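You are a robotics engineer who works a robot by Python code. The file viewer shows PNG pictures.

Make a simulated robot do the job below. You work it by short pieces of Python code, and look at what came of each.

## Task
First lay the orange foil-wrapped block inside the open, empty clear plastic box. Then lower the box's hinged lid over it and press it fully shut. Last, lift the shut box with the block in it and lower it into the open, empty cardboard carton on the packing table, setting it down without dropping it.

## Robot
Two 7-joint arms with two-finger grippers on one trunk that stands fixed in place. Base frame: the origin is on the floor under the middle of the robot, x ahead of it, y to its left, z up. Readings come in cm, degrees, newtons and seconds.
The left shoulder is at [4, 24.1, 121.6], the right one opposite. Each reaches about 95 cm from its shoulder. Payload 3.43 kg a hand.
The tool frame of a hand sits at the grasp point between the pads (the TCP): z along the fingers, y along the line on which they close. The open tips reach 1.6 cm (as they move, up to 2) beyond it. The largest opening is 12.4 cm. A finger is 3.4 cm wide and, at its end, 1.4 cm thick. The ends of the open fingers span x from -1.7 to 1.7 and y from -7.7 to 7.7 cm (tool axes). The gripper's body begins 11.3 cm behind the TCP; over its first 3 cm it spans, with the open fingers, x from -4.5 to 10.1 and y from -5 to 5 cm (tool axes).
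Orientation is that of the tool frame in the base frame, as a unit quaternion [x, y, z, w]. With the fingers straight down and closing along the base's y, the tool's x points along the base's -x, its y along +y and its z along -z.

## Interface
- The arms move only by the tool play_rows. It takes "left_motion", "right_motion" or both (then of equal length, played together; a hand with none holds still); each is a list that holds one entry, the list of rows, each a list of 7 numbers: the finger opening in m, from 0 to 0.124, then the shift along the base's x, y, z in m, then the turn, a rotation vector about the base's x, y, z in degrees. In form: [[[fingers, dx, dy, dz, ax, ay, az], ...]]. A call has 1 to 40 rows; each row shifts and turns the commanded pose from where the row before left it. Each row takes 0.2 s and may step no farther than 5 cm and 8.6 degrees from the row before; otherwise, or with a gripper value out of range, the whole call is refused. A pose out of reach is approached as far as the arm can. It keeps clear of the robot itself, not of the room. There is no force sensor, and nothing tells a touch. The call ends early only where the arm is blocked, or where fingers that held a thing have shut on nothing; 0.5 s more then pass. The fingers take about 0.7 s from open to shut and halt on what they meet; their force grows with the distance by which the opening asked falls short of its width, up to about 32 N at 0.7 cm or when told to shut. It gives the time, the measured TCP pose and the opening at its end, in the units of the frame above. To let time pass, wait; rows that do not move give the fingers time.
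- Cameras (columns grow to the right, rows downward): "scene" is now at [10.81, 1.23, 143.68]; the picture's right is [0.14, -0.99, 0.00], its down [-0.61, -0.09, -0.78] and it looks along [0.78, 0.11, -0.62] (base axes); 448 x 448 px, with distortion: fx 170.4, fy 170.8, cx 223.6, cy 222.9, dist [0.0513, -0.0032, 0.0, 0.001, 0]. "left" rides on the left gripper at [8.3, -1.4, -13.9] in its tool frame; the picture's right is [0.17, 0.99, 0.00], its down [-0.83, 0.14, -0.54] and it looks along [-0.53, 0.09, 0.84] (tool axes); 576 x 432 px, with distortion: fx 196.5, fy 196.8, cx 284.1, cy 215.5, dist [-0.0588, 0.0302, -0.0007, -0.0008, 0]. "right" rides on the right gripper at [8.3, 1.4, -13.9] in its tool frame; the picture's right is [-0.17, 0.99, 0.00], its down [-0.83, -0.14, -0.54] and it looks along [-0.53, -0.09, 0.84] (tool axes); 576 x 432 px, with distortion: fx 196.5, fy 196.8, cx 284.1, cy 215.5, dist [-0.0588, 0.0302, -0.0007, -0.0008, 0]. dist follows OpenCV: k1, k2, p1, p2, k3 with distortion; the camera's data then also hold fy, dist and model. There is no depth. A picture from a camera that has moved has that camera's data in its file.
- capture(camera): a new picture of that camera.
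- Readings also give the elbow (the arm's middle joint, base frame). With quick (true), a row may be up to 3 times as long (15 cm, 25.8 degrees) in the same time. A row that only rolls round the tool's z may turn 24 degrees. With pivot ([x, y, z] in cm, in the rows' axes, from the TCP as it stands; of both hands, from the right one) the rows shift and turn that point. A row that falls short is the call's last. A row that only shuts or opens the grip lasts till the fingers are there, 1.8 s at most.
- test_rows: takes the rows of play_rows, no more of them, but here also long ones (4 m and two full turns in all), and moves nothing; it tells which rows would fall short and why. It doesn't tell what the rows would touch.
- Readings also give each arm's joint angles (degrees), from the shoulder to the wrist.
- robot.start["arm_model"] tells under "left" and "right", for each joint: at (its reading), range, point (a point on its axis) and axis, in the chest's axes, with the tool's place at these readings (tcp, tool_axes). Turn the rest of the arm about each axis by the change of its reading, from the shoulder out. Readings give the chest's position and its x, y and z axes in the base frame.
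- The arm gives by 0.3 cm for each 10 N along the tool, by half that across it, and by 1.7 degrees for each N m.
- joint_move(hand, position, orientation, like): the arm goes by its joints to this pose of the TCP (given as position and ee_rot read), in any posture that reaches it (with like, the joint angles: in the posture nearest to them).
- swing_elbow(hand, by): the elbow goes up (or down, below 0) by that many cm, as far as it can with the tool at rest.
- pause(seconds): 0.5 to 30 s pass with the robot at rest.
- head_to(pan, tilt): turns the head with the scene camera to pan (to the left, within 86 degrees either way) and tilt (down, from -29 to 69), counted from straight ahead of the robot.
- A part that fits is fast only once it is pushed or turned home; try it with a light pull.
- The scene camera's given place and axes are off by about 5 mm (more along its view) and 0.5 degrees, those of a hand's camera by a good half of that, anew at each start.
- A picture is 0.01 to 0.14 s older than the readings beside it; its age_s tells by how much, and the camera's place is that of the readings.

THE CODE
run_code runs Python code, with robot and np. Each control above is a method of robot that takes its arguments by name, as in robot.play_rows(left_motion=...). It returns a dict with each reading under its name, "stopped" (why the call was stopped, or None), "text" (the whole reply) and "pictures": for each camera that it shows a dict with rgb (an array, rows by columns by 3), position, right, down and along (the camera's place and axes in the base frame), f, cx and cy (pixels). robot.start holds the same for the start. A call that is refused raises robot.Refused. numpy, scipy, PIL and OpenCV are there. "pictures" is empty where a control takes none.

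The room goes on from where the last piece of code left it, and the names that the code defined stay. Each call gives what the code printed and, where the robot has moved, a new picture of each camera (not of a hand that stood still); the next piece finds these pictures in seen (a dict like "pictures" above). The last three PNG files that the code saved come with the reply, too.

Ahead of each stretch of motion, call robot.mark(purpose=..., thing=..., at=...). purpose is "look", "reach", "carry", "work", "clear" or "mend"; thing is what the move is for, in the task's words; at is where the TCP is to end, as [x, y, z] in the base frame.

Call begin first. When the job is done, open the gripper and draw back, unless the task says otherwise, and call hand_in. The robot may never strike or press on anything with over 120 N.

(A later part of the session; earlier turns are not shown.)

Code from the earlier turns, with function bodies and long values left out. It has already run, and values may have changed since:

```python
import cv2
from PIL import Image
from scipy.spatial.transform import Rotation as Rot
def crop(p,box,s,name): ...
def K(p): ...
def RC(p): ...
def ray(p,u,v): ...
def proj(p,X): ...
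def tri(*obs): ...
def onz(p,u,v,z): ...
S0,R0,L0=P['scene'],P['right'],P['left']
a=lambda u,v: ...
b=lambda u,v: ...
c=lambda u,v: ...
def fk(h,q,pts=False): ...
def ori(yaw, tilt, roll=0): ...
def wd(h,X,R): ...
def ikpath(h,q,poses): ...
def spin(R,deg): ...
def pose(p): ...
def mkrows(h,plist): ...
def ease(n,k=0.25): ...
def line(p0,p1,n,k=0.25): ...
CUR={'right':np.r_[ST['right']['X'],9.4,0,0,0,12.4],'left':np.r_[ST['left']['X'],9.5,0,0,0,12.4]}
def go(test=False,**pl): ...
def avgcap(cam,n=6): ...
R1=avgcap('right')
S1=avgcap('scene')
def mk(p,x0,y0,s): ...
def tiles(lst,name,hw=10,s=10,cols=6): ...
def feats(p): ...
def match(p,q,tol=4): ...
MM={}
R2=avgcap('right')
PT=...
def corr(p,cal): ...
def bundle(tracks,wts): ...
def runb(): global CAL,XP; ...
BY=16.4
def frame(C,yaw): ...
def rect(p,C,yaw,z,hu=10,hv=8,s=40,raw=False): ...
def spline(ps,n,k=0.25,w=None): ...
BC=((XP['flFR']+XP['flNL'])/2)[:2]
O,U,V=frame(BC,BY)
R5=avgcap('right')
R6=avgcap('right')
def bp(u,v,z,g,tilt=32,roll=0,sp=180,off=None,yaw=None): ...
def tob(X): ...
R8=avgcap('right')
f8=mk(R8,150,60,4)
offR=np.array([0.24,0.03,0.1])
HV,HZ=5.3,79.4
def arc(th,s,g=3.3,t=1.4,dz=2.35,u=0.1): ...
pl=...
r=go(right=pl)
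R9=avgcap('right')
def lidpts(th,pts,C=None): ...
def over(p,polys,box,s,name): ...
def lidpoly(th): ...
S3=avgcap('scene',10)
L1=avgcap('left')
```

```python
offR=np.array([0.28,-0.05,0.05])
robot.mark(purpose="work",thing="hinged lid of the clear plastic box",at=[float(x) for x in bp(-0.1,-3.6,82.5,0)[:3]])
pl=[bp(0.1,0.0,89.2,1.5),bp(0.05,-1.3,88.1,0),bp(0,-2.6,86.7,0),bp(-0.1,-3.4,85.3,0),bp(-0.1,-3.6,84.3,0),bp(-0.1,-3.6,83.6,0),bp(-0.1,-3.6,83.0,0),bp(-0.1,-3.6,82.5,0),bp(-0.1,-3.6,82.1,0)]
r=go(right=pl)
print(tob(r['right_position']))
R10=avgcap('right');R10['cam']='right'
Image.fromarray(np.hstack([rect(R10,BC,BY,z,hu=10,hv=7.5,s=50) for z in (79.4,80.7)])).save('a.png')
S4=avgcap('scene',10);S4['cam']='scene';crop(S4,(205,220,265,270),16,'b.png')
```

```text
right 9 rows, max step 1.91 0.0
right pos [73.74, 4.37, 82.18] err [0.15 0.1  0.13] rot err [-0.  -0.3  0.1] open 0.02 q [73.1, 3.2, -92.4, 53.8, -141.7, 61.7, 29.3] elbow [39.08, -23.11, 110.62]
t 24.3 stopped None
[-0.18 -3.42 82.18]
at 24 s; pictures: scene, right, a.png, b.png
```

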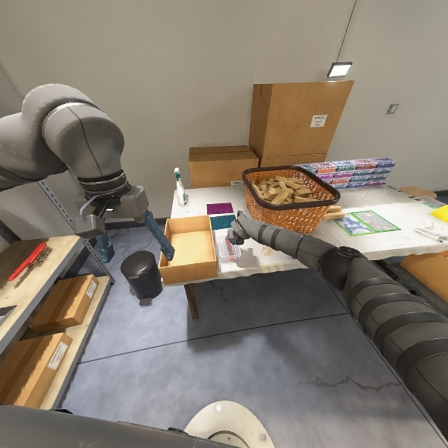

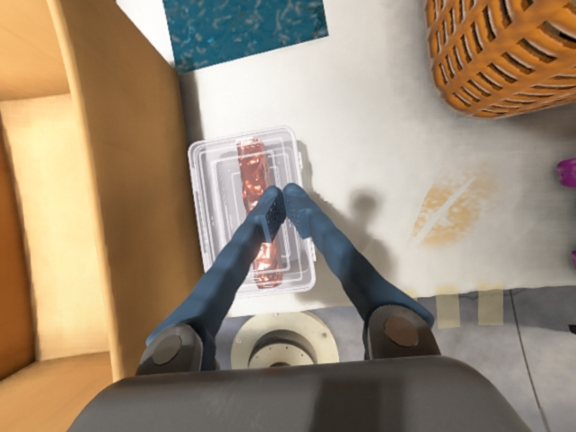

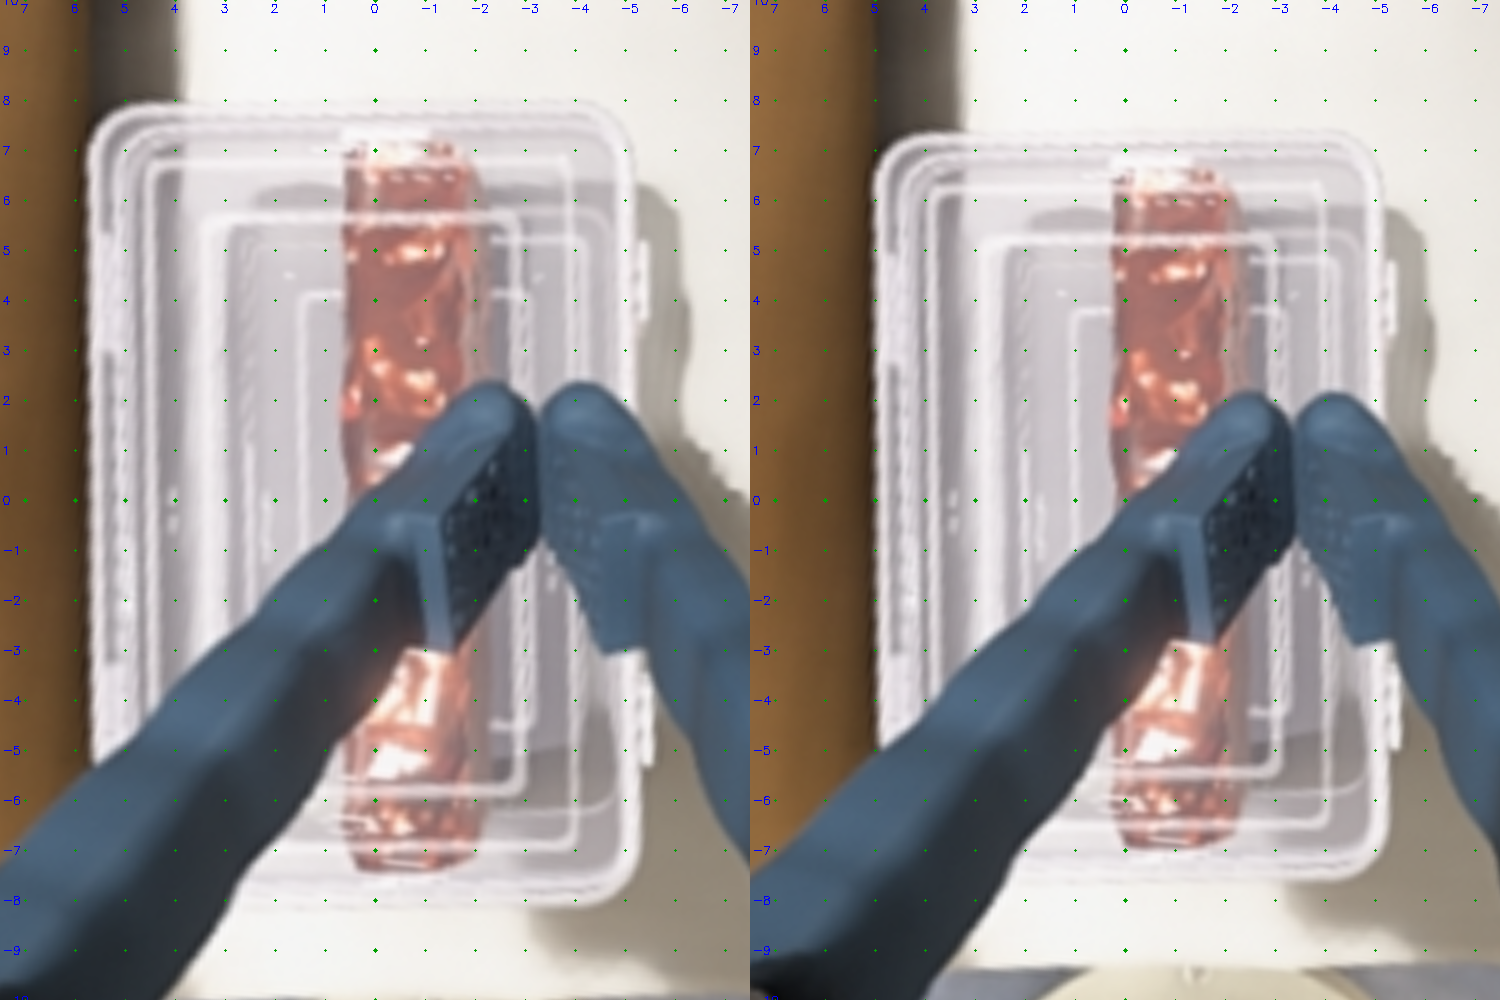

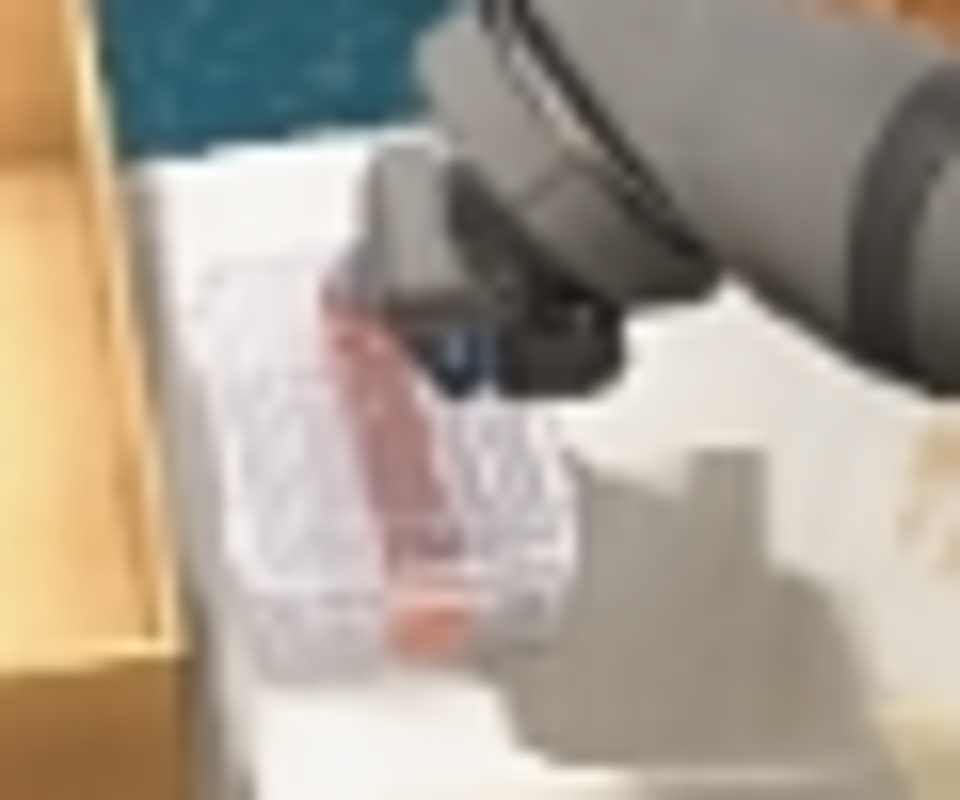

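```python
r=go(right=[bp(-0.1,-3.6,81.8,0),bp(-0.1,-3.6,81.5,0)])
print(tob(r['right_position']))
R11=avgcap('right');R11['cam']='right'
Image.fromarray(np.hstack([rect(p_,BC,BY,80.4,hu=10,hv=7.5,s=50) for p_ in (R10,R11)])).save('a.png')
# finger shape at full opening, from the start pictures
crop(S0,(235,160,395,285),8,'b.png');crop(S0,(60,170,190,275),9,'c.png')
```

```text
right 2 rows, max step 0.3 0.0
right pos [73.74, 4.37, 82.13] err [0.15 0.1  0.68] rot err [ 0.1 -0.2 -0.1] open 0.02 q [72.9, 3.2, -92.3, 53.8, -141.8, 61.5, 29.4] elbow [39.08, -23.11, 110.62]
t 24.9 stopped None
[-0.18 -3.42 82.13]
at 25 s; pictures: scene, a.png, b.png, c.png
```

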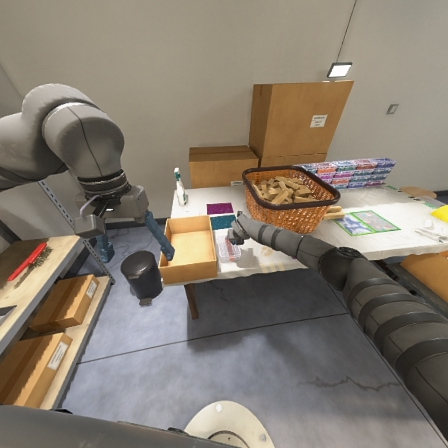

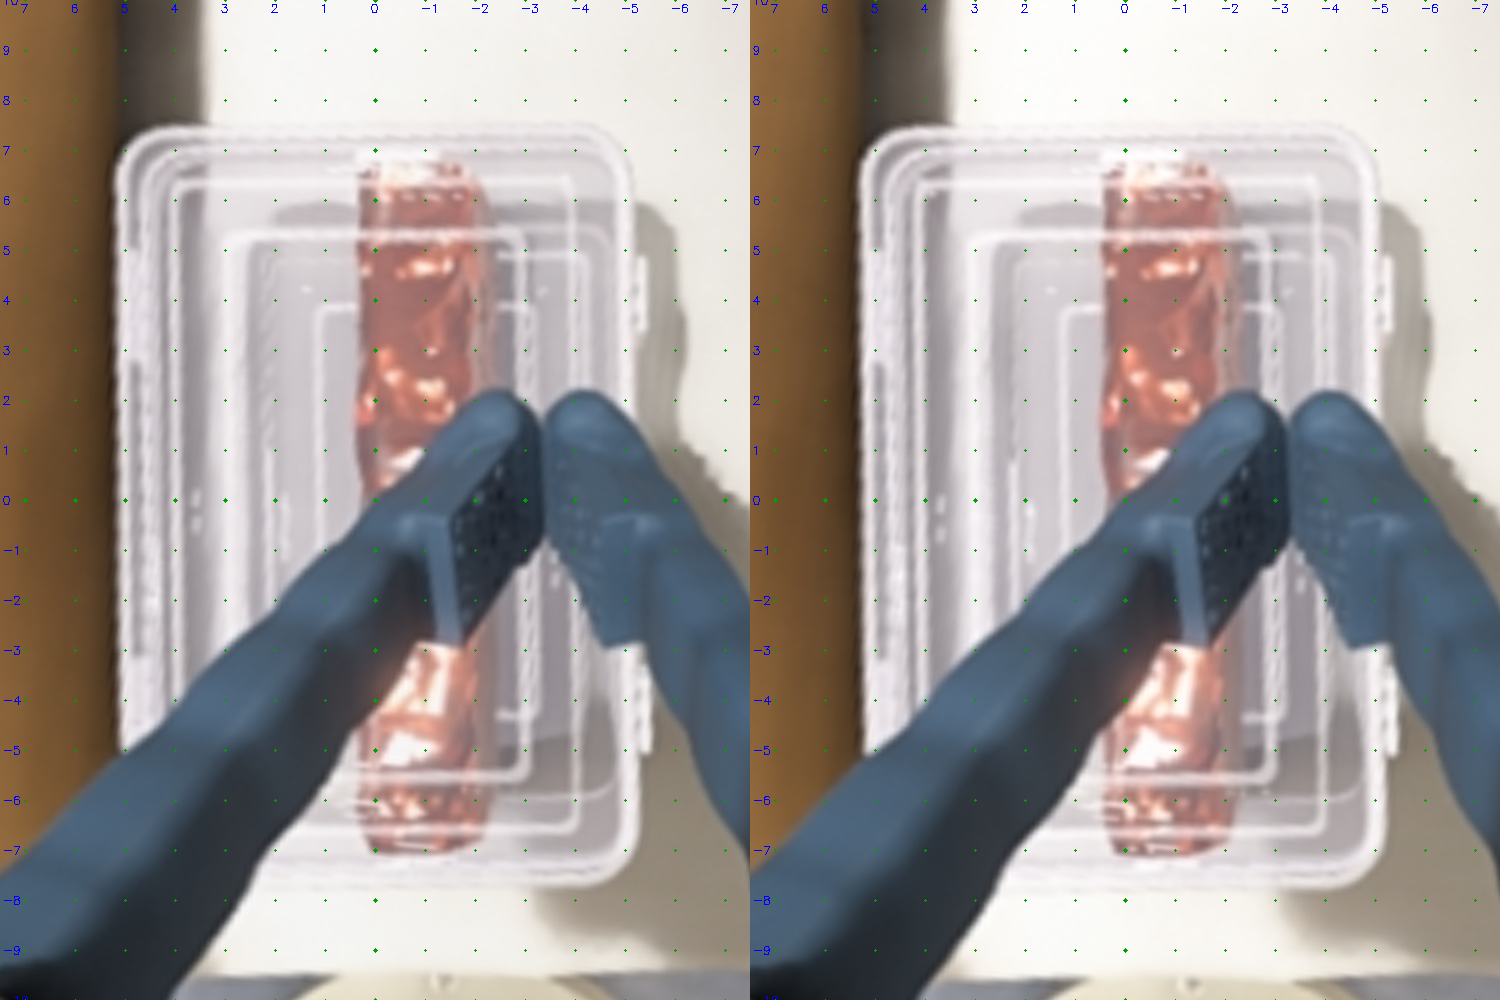

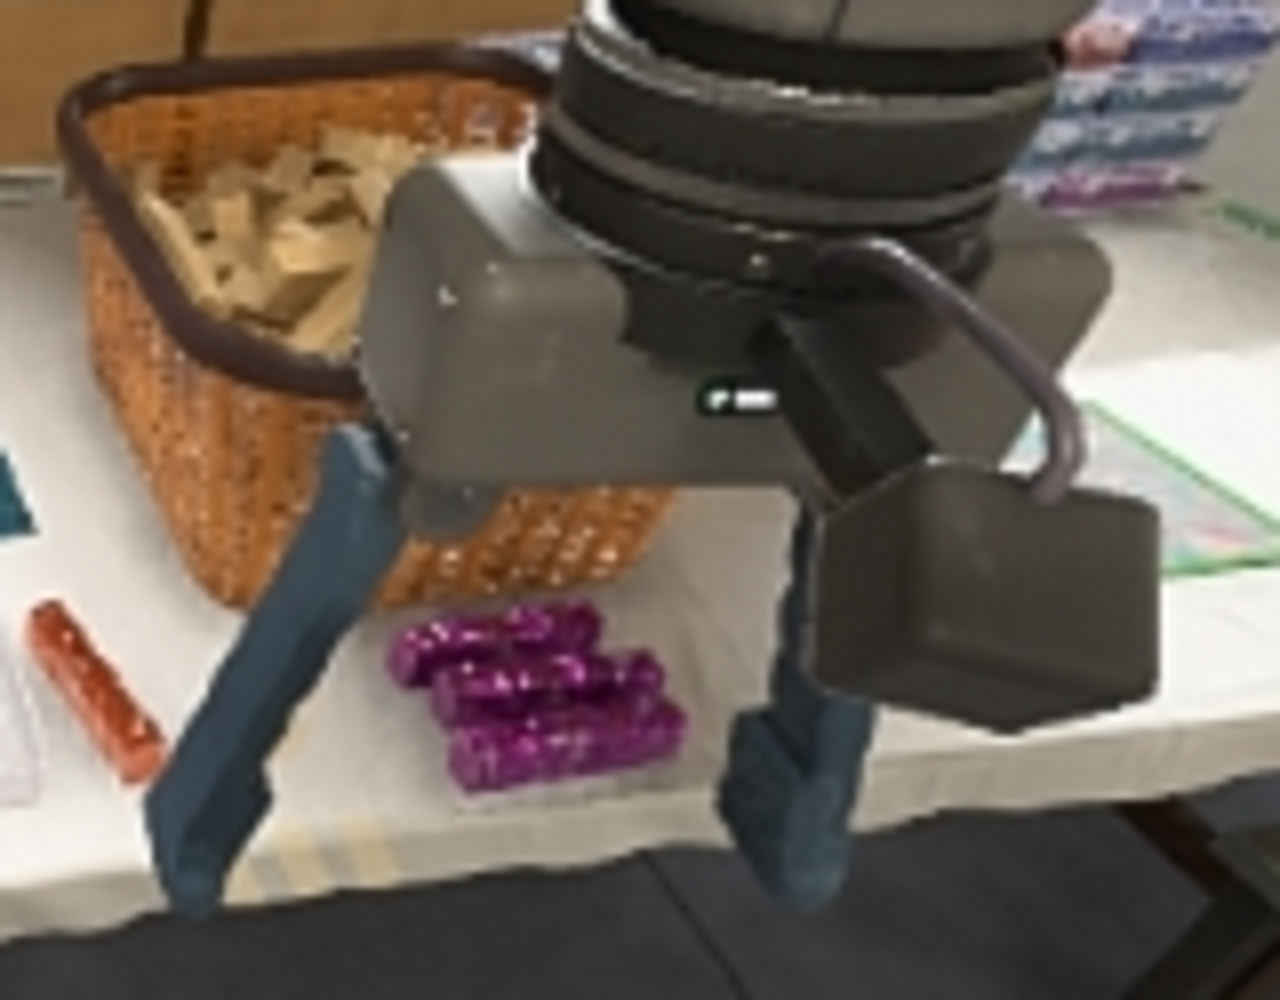

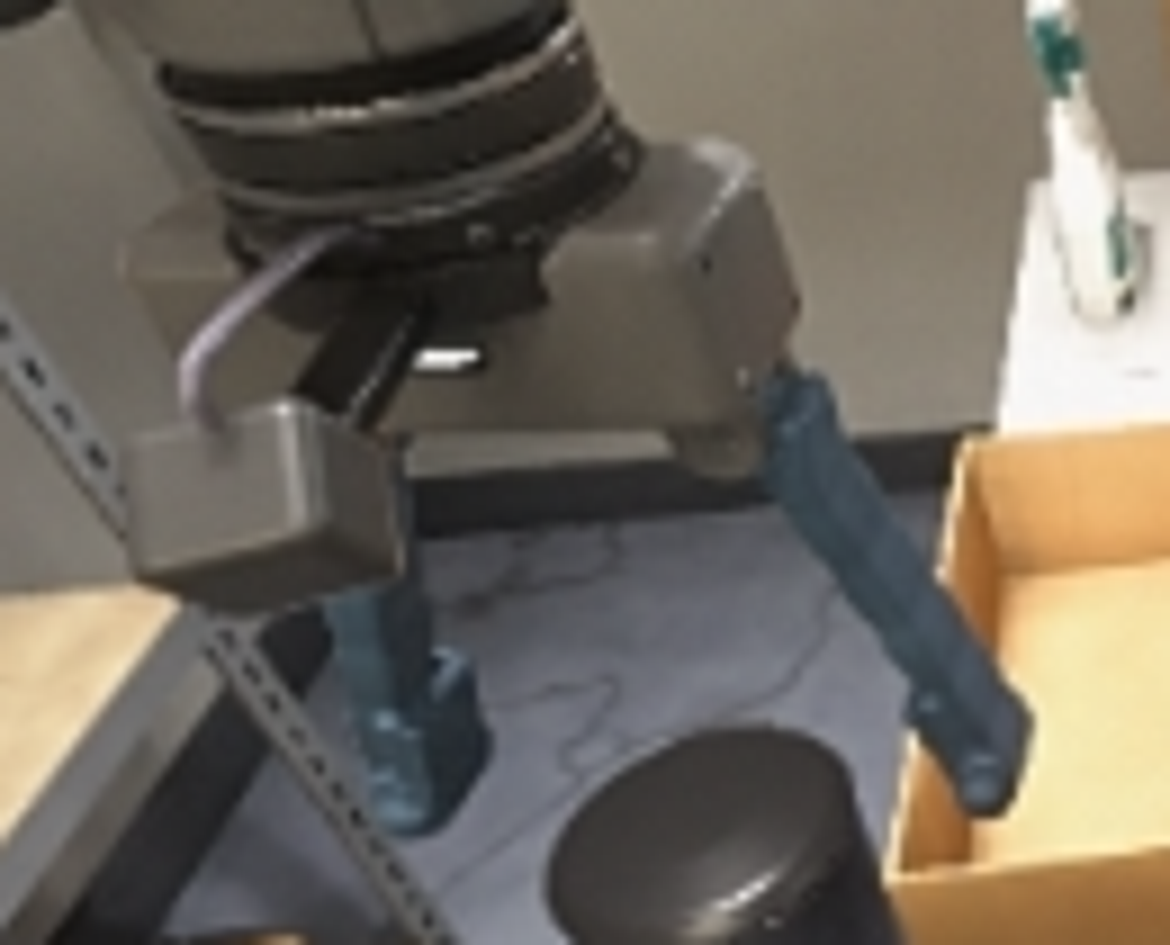

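```python
from scipy.ndimage import map_coordinates,gaussian_filter1d
def ridge(p,z,u0,vs,hw=0.3,C=None,yaw=None):
    q=corr(p,CAL);O_,U_,V_=frame(BC if C is None else C,BY if yaw is None else yaw);g=np.asarray(p['rgb'],float).mean(2);out=[]
    us=np.linspace(u0-hw,u0+hw,121)
    for v in vs:
        pr=0
        for dv in np.linspace(-.3,.3,7):
            m=proj(q,O_+us[:,None]*U_+(v+dv)*V_+[0,0,z]);pr=pr+map_coordinates(g,[m[:,1],m[:,0]],order=3)
        out.append(us[np.argmax(gaussian_filter1d(pr,6))])
    return np.round(out,3)
for p_ in (R10,R11):
    print('far',ridge(p_,80.4,6.35,[3,2,1,-2.8,-3.4]),'near',ridge(p_,80.4,-6.57,[0.9,-2.7,-3.4]))
    print('far',ridge(p_,80.4,5.3,[2,1,-2.5]),'near',ridge(p_,80.4,-5.55,[-2.5]))
print('R9 far',ridge(R9,80.4,5.4,[2.5,1.2]),'near',ridge(R9,80.4,-5.8,[2.5,1.2,-2.1]))
crop(R0,(160,160,420,320),5,'a.png');crop(L1,(160,160,420,320),5,'b.png');crop(R11,(230,170,340,260),8,'c.png')
```

```text
far [6.34 6.35 6.36 6.39 6.39] near [-6.635 -6.58  -6.57 ]
far [5.32  5.315 5.36 ] near [-5.525]
far [6.33  6.34  6.355 6.39  6.395] near [-6.685 -6.625 -6.61 ]
far [5.31  5.305 5.345] near [-5.56]
R9 far [5.255 5.31 ] near [-5.81  -5.875 -5.86 ]
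at 25 s; pictures: a.png, b.png, c.png
```

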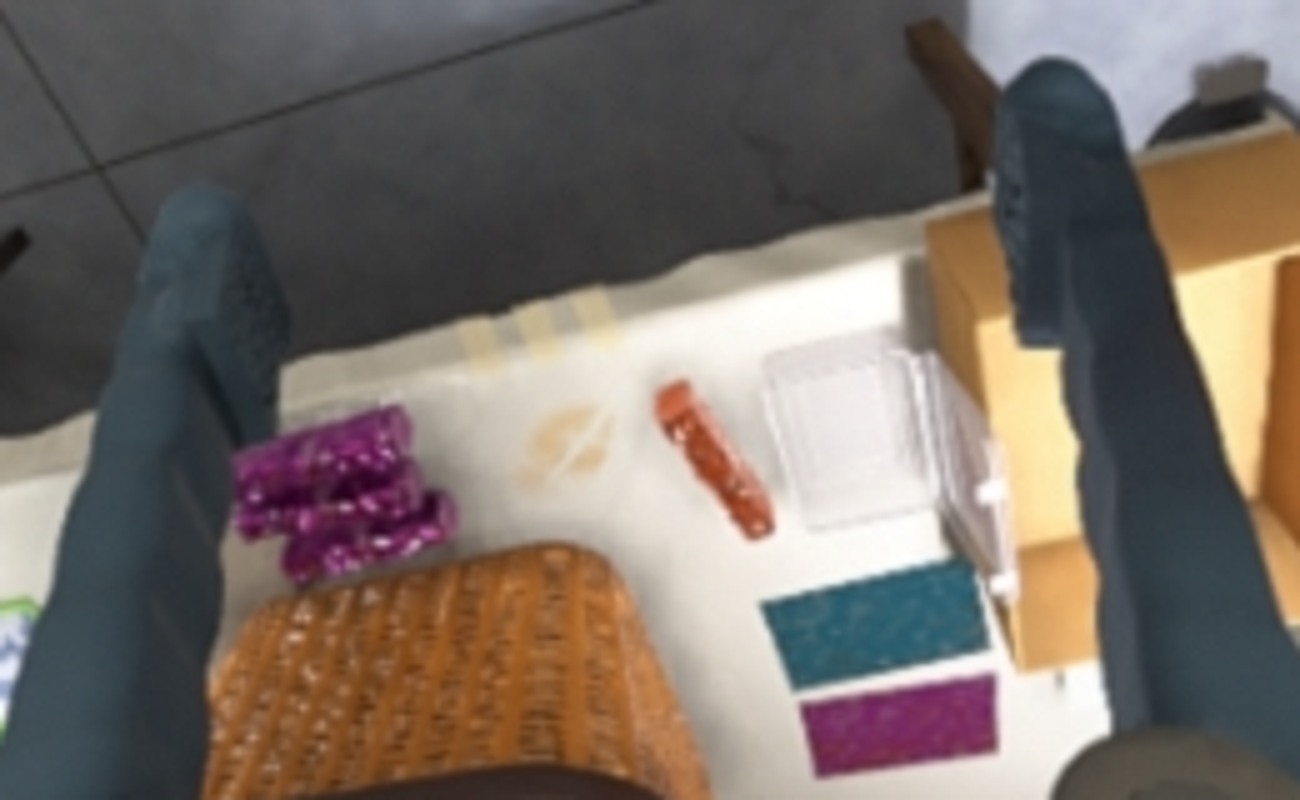

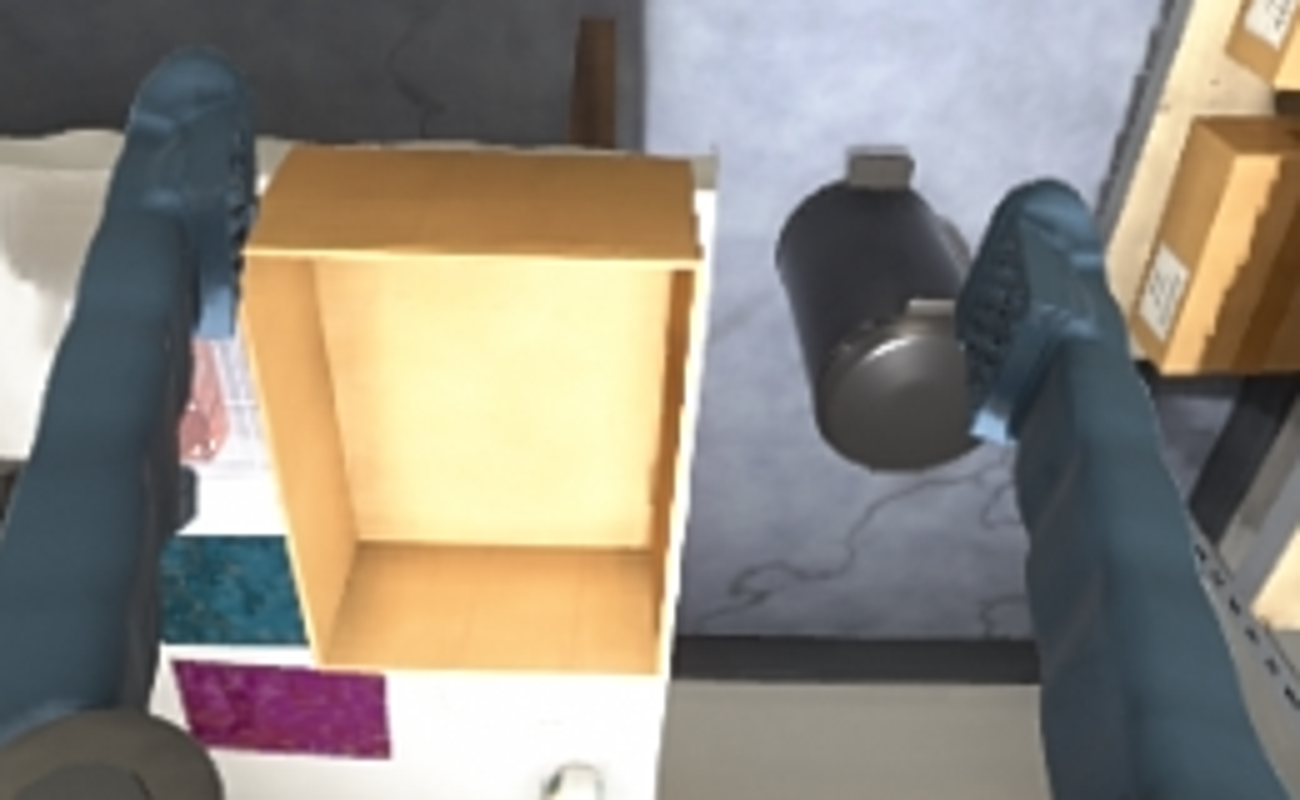

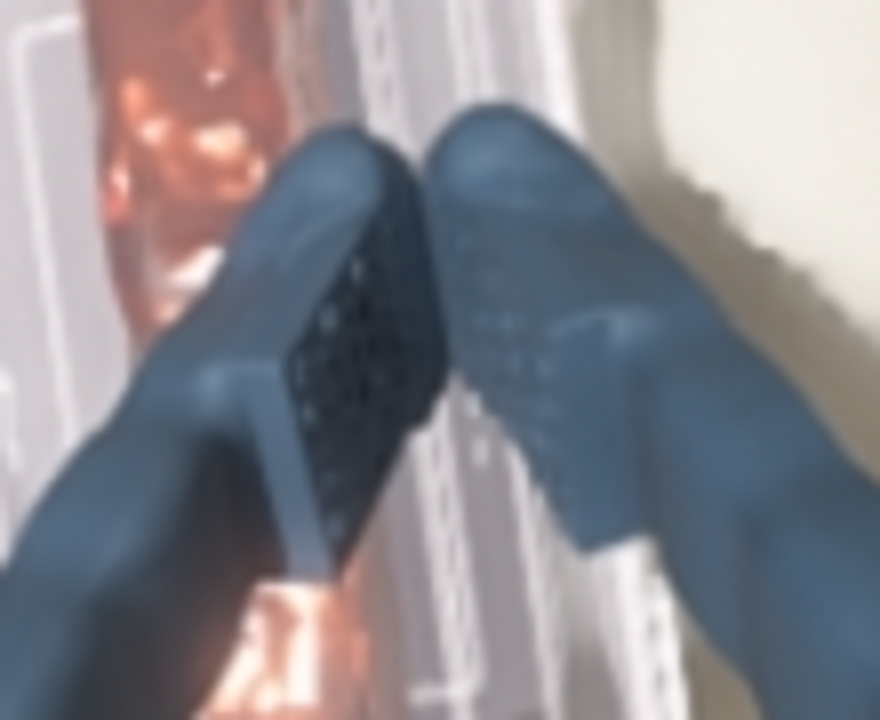

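```python
def toolcam(side,mir=False):
    s=1 if side=='right' else -1
    p=R0 if side=='right' else L0
    Rt=Rot.from_quat(robot.start[side+'_ee_rot']).as_matrix();T=np.array(robot.start[side+'_position'])
    q=corr(p,CAL);M=np.diag([1,-1,1]) if mir else np.eye(3)
    q['position']=M@Rt.T@(q['position']-T)
    for k in('right','down','along'): q[k]=M@Rt.T@q[k]
    return q
def scenetool(side,mir=False):
    Rt=Rot.from_quat(robot.start[side+'_ee_rot']).as_matrix();T=np.array(robot.start[side+'_position'])
    q=corr(S0,CAL);M=np.diag([1,-1,1]) if mir else np.eye(3)
    q['position']=M@Rt.T@(q['position']-T)
    for k in('right','down','along'): q[k]=M@Rt.T@q[k]
    return q
TC,TM=toolcam('right'),toolcam('right',True);print(TC['position'])
k1,k2=mk(TC,230,170,8),mk(TM,230,170,8)
print('closed pad top near',tri(k1(550,325),k2(280,362)));print('closed pad top far',tri(k1(585,553),k2(338,583)))
k1,k2=mk(TC,160,160,5),mk(toolcam('left'),160,160,5)
print('open pad top far',tri(k1(1020,347),k2(972,440)));print('open pad top near',tri(k1(1030,170),k2(1032,322)))
def rectx(q,img,x,s=40):
    Z,Y=np.meshgrid(-13+np.arange(17*s)/s,-9+np.arange(18*s)/s,indexing='ij')
    m=proj(q,np.stack([np.full_like(Y,x),Y,Z],-1).reshape(-1,3)).reshape(*Y.shape,2).astype(np.float32)
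    im=cv2.remap(np.asarray(img).astype(np.uint8),m[...,0],m[...,1],cv2.INTER_CUBIC)
    for i in range(-13,4):
        for j in range(-9,9): cv2.circle(im,((j+9)*s,(i+13)*s),2 if i*j==0 else 1,(0,220,0),-1)
        cv2.putText(im,str(i),(9*s+4,(i+13)*s+4),0,0.4,(255,0,0),1)
    for j in range(-8,9): cv2.putText(im,str(j),((j+9)*s-5,16*s+14),0,0.4,(255,0,0),1)
    return im
Image.fromarray(np.vstack([np.hstack([rectx(toolcam('left'),L1['rgb'],1.0),rectx(toolcam('left'),L1['rgb'],-1.0)]),np.hstack([rectx(scenetool('left'),S1['rgb'],0),rectx(scenetool('right'),S0['rgb'],0)])])).save('a.png')
Z3=np.zeros(3)
for t in (12,15,18,20,22,25):
    print(t,wd('left',O+[0,0,78.8],ori(16.7,t)),wd('left',O+3*U+19.9*V+[0,0,79.3],ori(16.7,t)))
```

```text
[  8.02253451   1.41465627 -13.83157392]
closed pad top near (array([ 0.51,  1.27, -1.46]), [array([ 0., -0.]), array([0., 0.])])
closed pad top far (array([-2.38,  1.29, -1.26]), [array([ 0. , -0.1]), array([0. , 0.1])])
open pad top far (array([-1.44,  5.83, -2.4 ]), [array([0.3, 1.8]), array([ 0.2, -1.7])])
open pad top near (array([ 1.57,  5.5 , -3.06]), [array([-0.6,  6.2]), array([ 2.1, -5.3])])
12 69.1 64.0
15 68.2 62.9
18 67.3 61.9
20 66.7 61.3
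22 66.2 60.6
25 65.4 59.7
at 25 s; pictures: a.png
```

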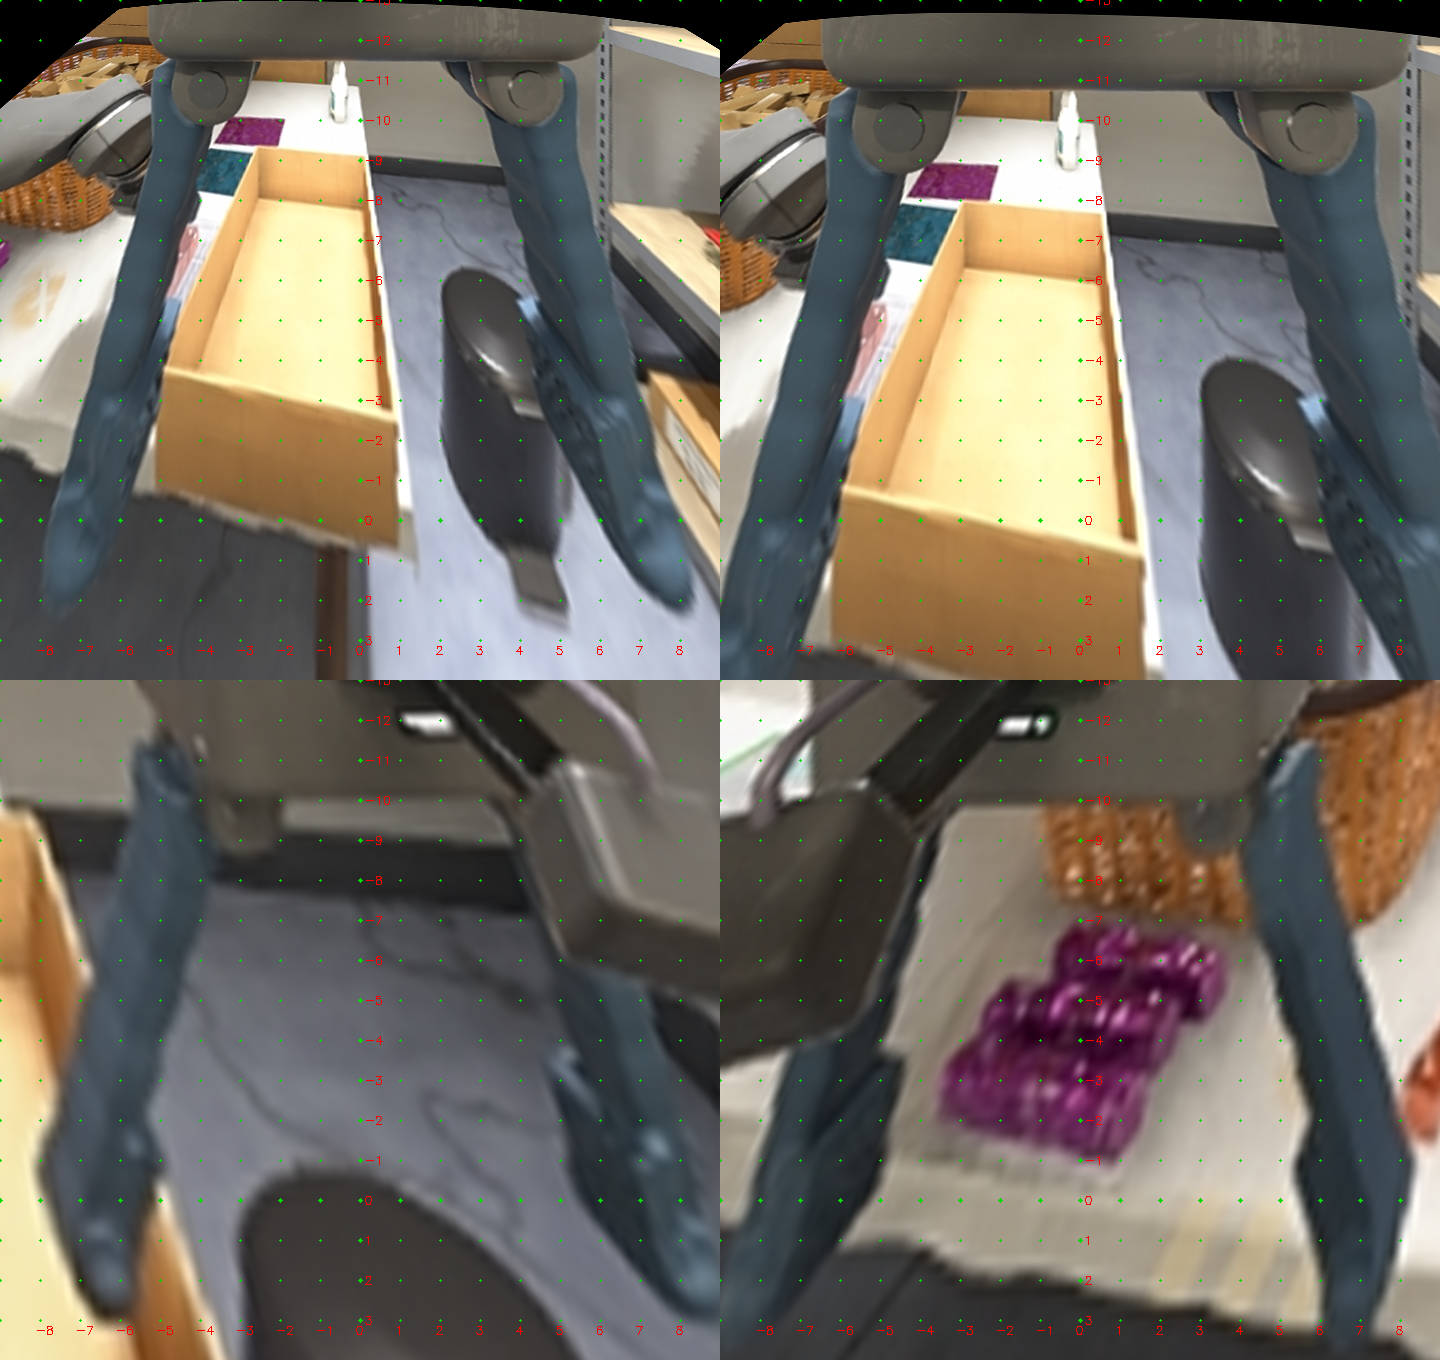

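```python
robot.mark(purpose="clear",thing="hinged lid of the clear plastic box",at=[52,-18,104])
r=go(right=[bp(-0.1,-3.6,82.4,0),bp(-0.3,-3.7,84.0,0),bp(-0.9,-4.1,85.5,0)])
print(tob(r['right_position']))
R12=avgcap('right');R12['cam']='right'
Image.fromarray(np.hstack([rect(p_,BC,BY,80.4,hu=10,hv=7.5,s=50) for p_ in (R11,R12)])).save('a.png')
print('far',ridge(R12,80.4,6.35,[3,2,1,-2.8,-3.4]),'near',ridge(R12,80.4,-6.57,[3,2,0.9,-2.7,-3.4]))
```

```text
right 3 rows, max step 1.66 0.0
right pos [73.17, 3.75, 85.47] err [0.21 0.19 0.02] rot err [ 0.1 -0.2  0. ] open 0.02 q [76.3, 6.7, -92.7, 61.3, -142.1, 65.9, 30.8] elbow [39.73, -25.41, 112.71]
t 25.9 stopped None
[-0.9  -3.85 85.47]
far [6.365 6.37  6.38  6.4   6.405] near [-6.27  -6.87  -6.595 -6.57  -6.555]
at 26 s; pictures: scene, right, a.png
```

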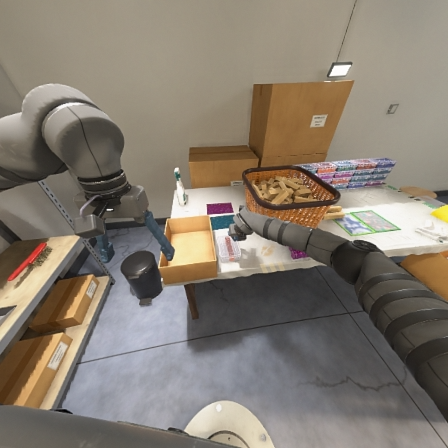

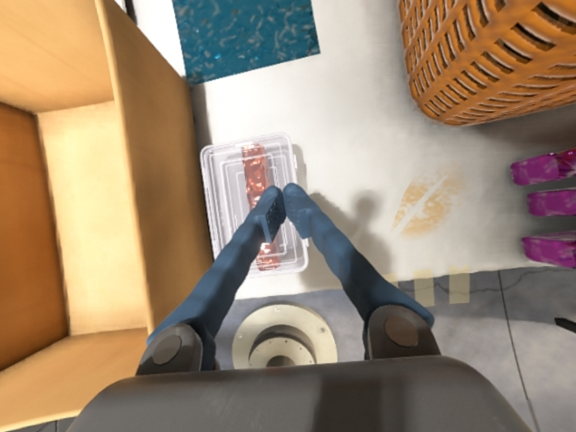

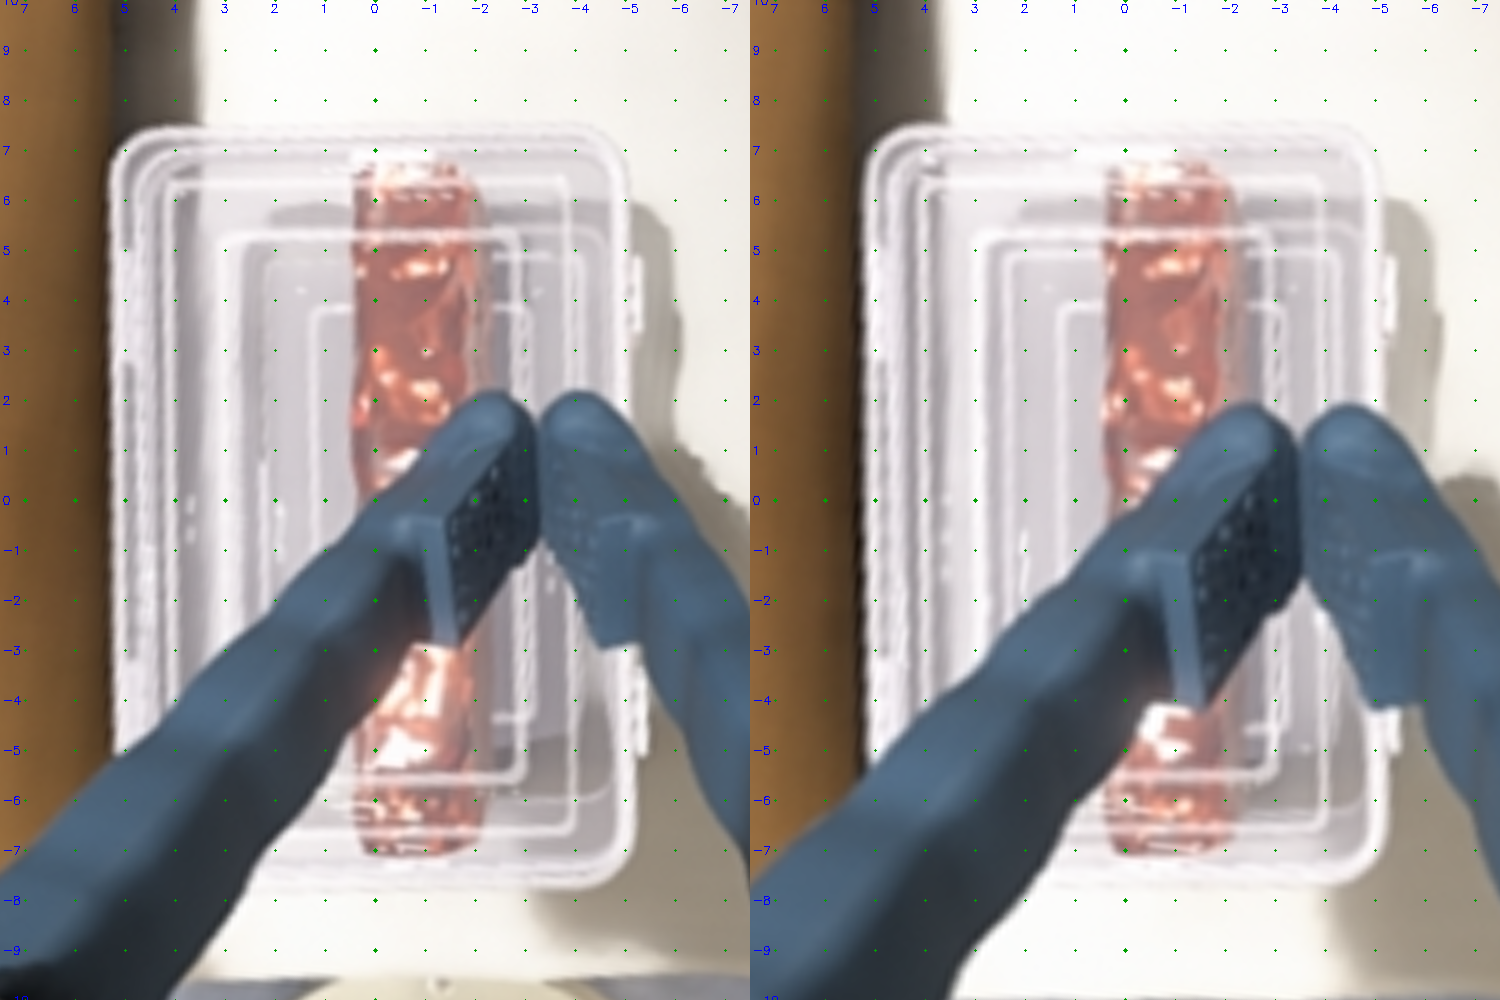

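```python
n=17
plr=line(CUR['right'],[58,-20,101,BY,32,0,180,12.4],11,0.25);plr+= [plr[-1]]*(n-len(plr))
YL=16.8
pL=bp(-0.6,-0.3,90.5,12.4,tilt=18,sp=0,off=Z3,yaw=YL)
pll=line(CUR['left'],pL,n,0.3)
print([round(float(np.linalg.norm(x[:3]-y[:3]))) for x,y in zip(plr,pll)])
print([tob(x[:3]).tolist() for x in pll[-6:]])
lb=lambda u,v,z,g:bp(u,v,z,g,tilt=18,sp=0,off=Z3,yaw=YL)
rt=go(test=True,left=pll+[lb(0.4,-0.2,77.5,12.4),lb(0.4,-0.2,92,12.4),lb(3.5,19.8,92,12.4),lb(3.5,19.8,78,12.4)],right=plr+[plr[-1]]*4)
if 'every row is in reach' in rt['text']:
    robot.mark(purpose="reach",thing="shut clear plastic box",at=[float(x) for x in lb(0.4,-0.2,77.5,12.4)[:3]])
    r=go(left=pll,right=plr)
    print(tob(r['left_position']))
    L2=avgcap('left');L2['cam']='left';R13=avgcap('right');R13['cam']='right'
    crop(L2,(160,60,420,260),5,'a.png')
```

```text
[52, 51, 48, 44, 41, 37, 35, 34, 33, 33, 32, 32, 32, 32, 32, 32, 33]
[[-7.26, 5.29, 95.49], [-4.86, 3.28, 93.69], [-3.0, 1.71, 92.3], [-1.67, 0.59, 91.3], [-0.87, -0.08, 90.7], [-0.6, -0.3, 90.5]]
left 21 rows, max step 20.24 1.63
right 21 rows, max step 3.86 0.0
every row is in reach
left 17 rows, max step 4.09 1.63
right 17 rows, max step 3.86 0.0
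left pos [72.51, 6.96, 90.53] err [ 0.05 -0.28  0.03] rot err [ 0.   0.1 -0.3] open 12.39 q [83.2, 8.9, -90.7, 55.1, -138.3, 92.0, -141.8] elbow [40.47, 26.78, 117.31]
right pos [58.3, -20.13, 101.02] err [ 0.3  -0.13  0.02] rot err [ 0.  -0.  -0.1] open 12.16 q [90.8, 54.2, -90.7, 117.3, -137.2, 81.0, 28.4] elbow [27.9, -52.26, 121.67]
t 29.7 stopped None
[-0.63 -0.58 90.53]
at 30 s; pictures: scene, right, left, a.png
```

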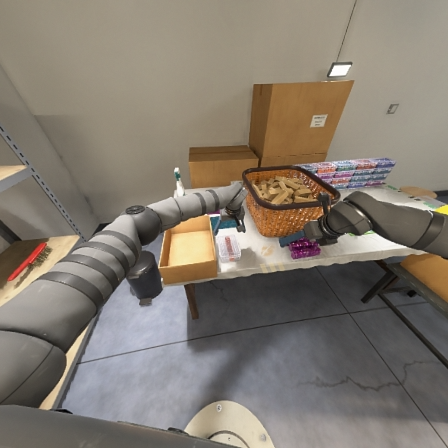

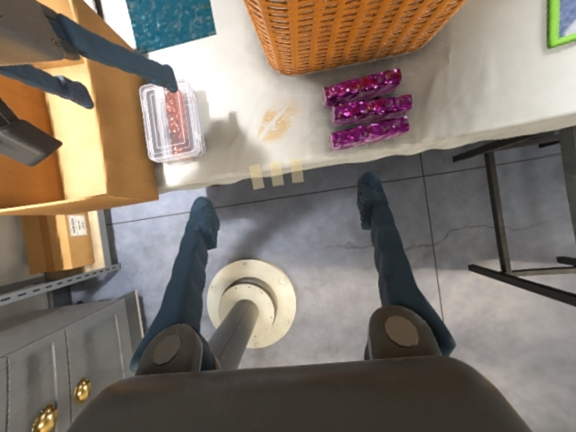

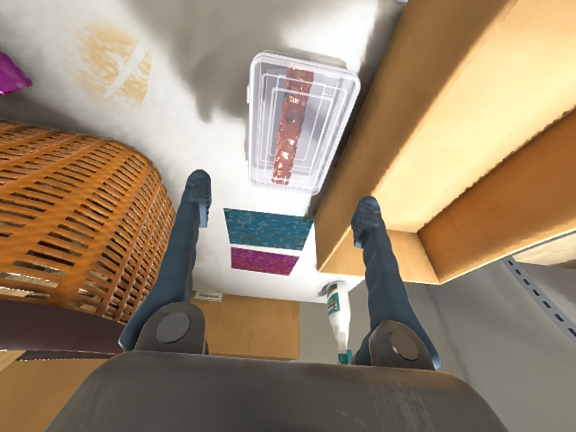

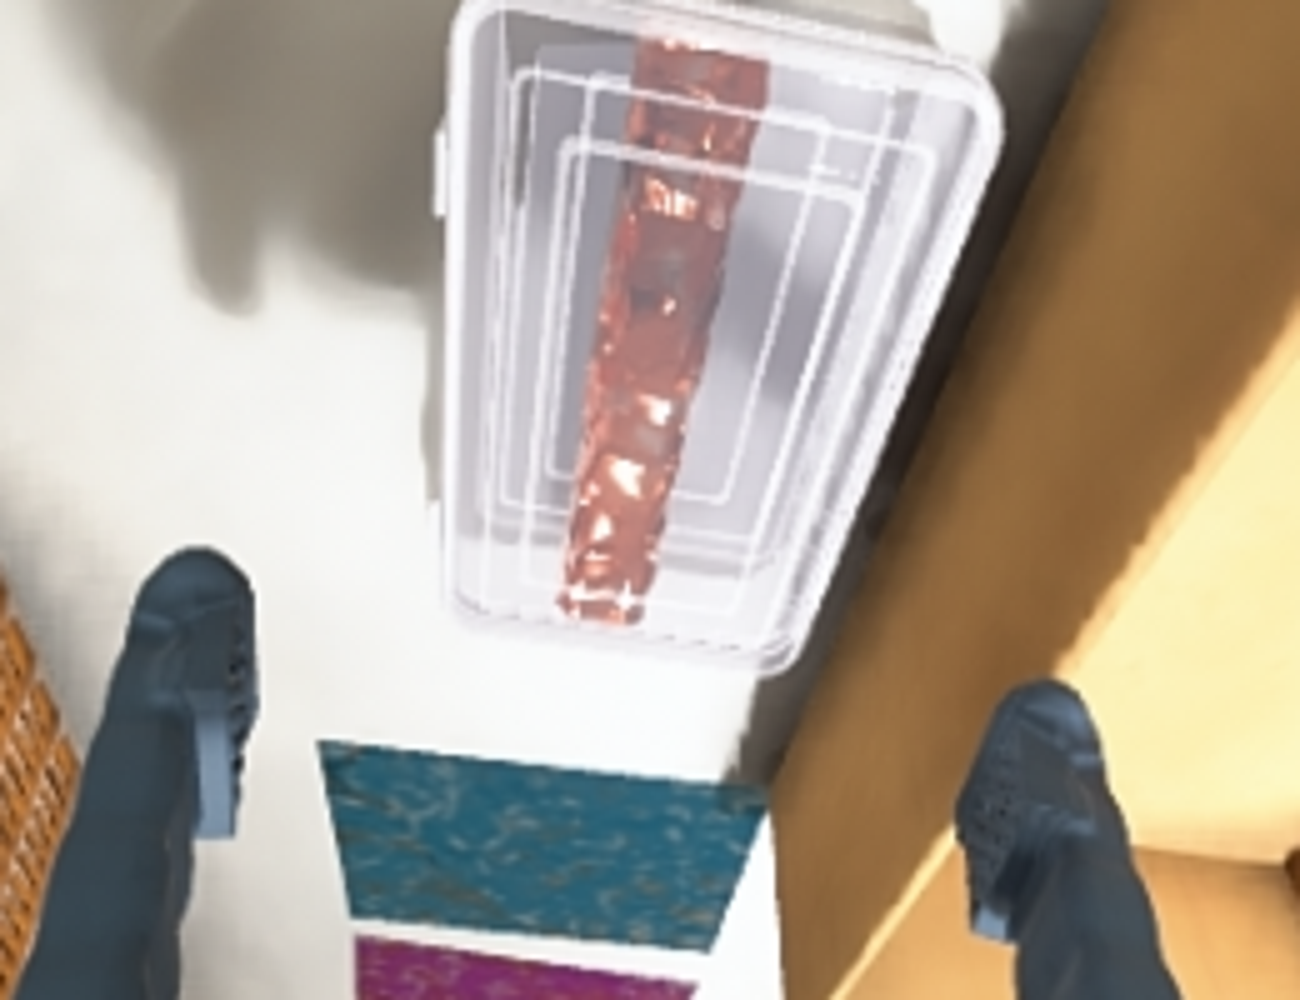

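```python
l2=mk(L2,160,60,5)
PT['tealNR'].append(l2(317,740));PT['purpNR'].append(l2(355,933));PT['flFL'].append(l2(722,502));PT['flFR'].append(l2(548,472));PT['flNL'].append(l2(822,123))
PT['cTFR'][-1]=(R8,260,50);PT['cTFL'][-1]=(R8,69,88);PT['cTNL'][-1]=(R8,110.5,360.5);PT['cTNR'][-1]=(R8,302.5,344.5);PT['cTNR'][0]=(R1,137.8,241.8)
MM['R8L2']=match(R8,L2,4);MM['L0L2']=match(L0,L2,4);MM['R13L2']=match(R13,L2,4);MM['R1R13']=match(R1,R13,4)
print([len(MM[k]) for k in ('R8L2','L0L2','R13L2','R1R13')])
import io,contextlib
with contextlib.redirect_stdout(io.StringIO()) as so: X=runb()
print('\n'.join(so.getvalue().splitlines()[-3:]))
for n in list(XP)[:17]: print(n,tob(XP[n]))
print('cam',tob(corr(L2,CAL)['position']))
Image.fromarray(np.hstack([rect(L2,(O+2*V)[:2],BY,z,hu=10,hv=8,s=36) for z in (75.0,80.4,87.0)])).save('a.png')
Image.fromarray(np.hstack([rect(p_,(O+7*V)[:2],BY,z,hu=16,hv=3,s=30) for p_ in (R8,R9,R12,L2) for z in (75.0,87.0)])).save('b.png')
Image.fromarray(np.hstack([rectx(toolcam('left'),L2['rgb'],x) for x in (1.5,0.5)])).save('c.png')
```

```text
[9, 7, 7, 83]
scene [-0.03 -0.13 -1.21 -0.09 -0.03  0.25] [0.2  0.21 0.21 0.12 0.11 0.11]
right [-0.08  0.18  0.2   0.    0.16 -0.34] [0.07 0.08 0.14 0.07 0.06 0.09]
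left [ 0.1   0.33  0.3  -0.04 -0.09  0.08] [0.1  0.11 0.14 0.1  0.11 0.11]
purpFL [48.9   8.26 75.63]
purpNR [34.89 -9.89 75.29]
tealNR [ 19.41 -10.72  75.16]
cTNL [-15.26  31.43  87.34]
cTNR [-15.15   7.91  87.03]
cTFR [18.61  8.09 86.92]
cTFL [18.46 31.92 87.12]
cBNR [-14.97   7.82  75.31]
cBNL [-14.95  31.87  74.79]
cIFL [18.15 31.17 75.7 ]
latchF [ 4.03  6.98 89.93]
latchN [-4.52  6.97 89.9 ]
hingeN [-4.49  5.25 79.43]
hingeF [ 4.1   5.37 79.37]
flFL [ 5.03  2.81 75.4 ]
flFR [ 5.17 -2.6  75.24]
flNL [-5.39  2.73 75.36]
cam [-12.29  -1.85 101.36]
at 30 s; pictures: a.png, b.png, c.png
```

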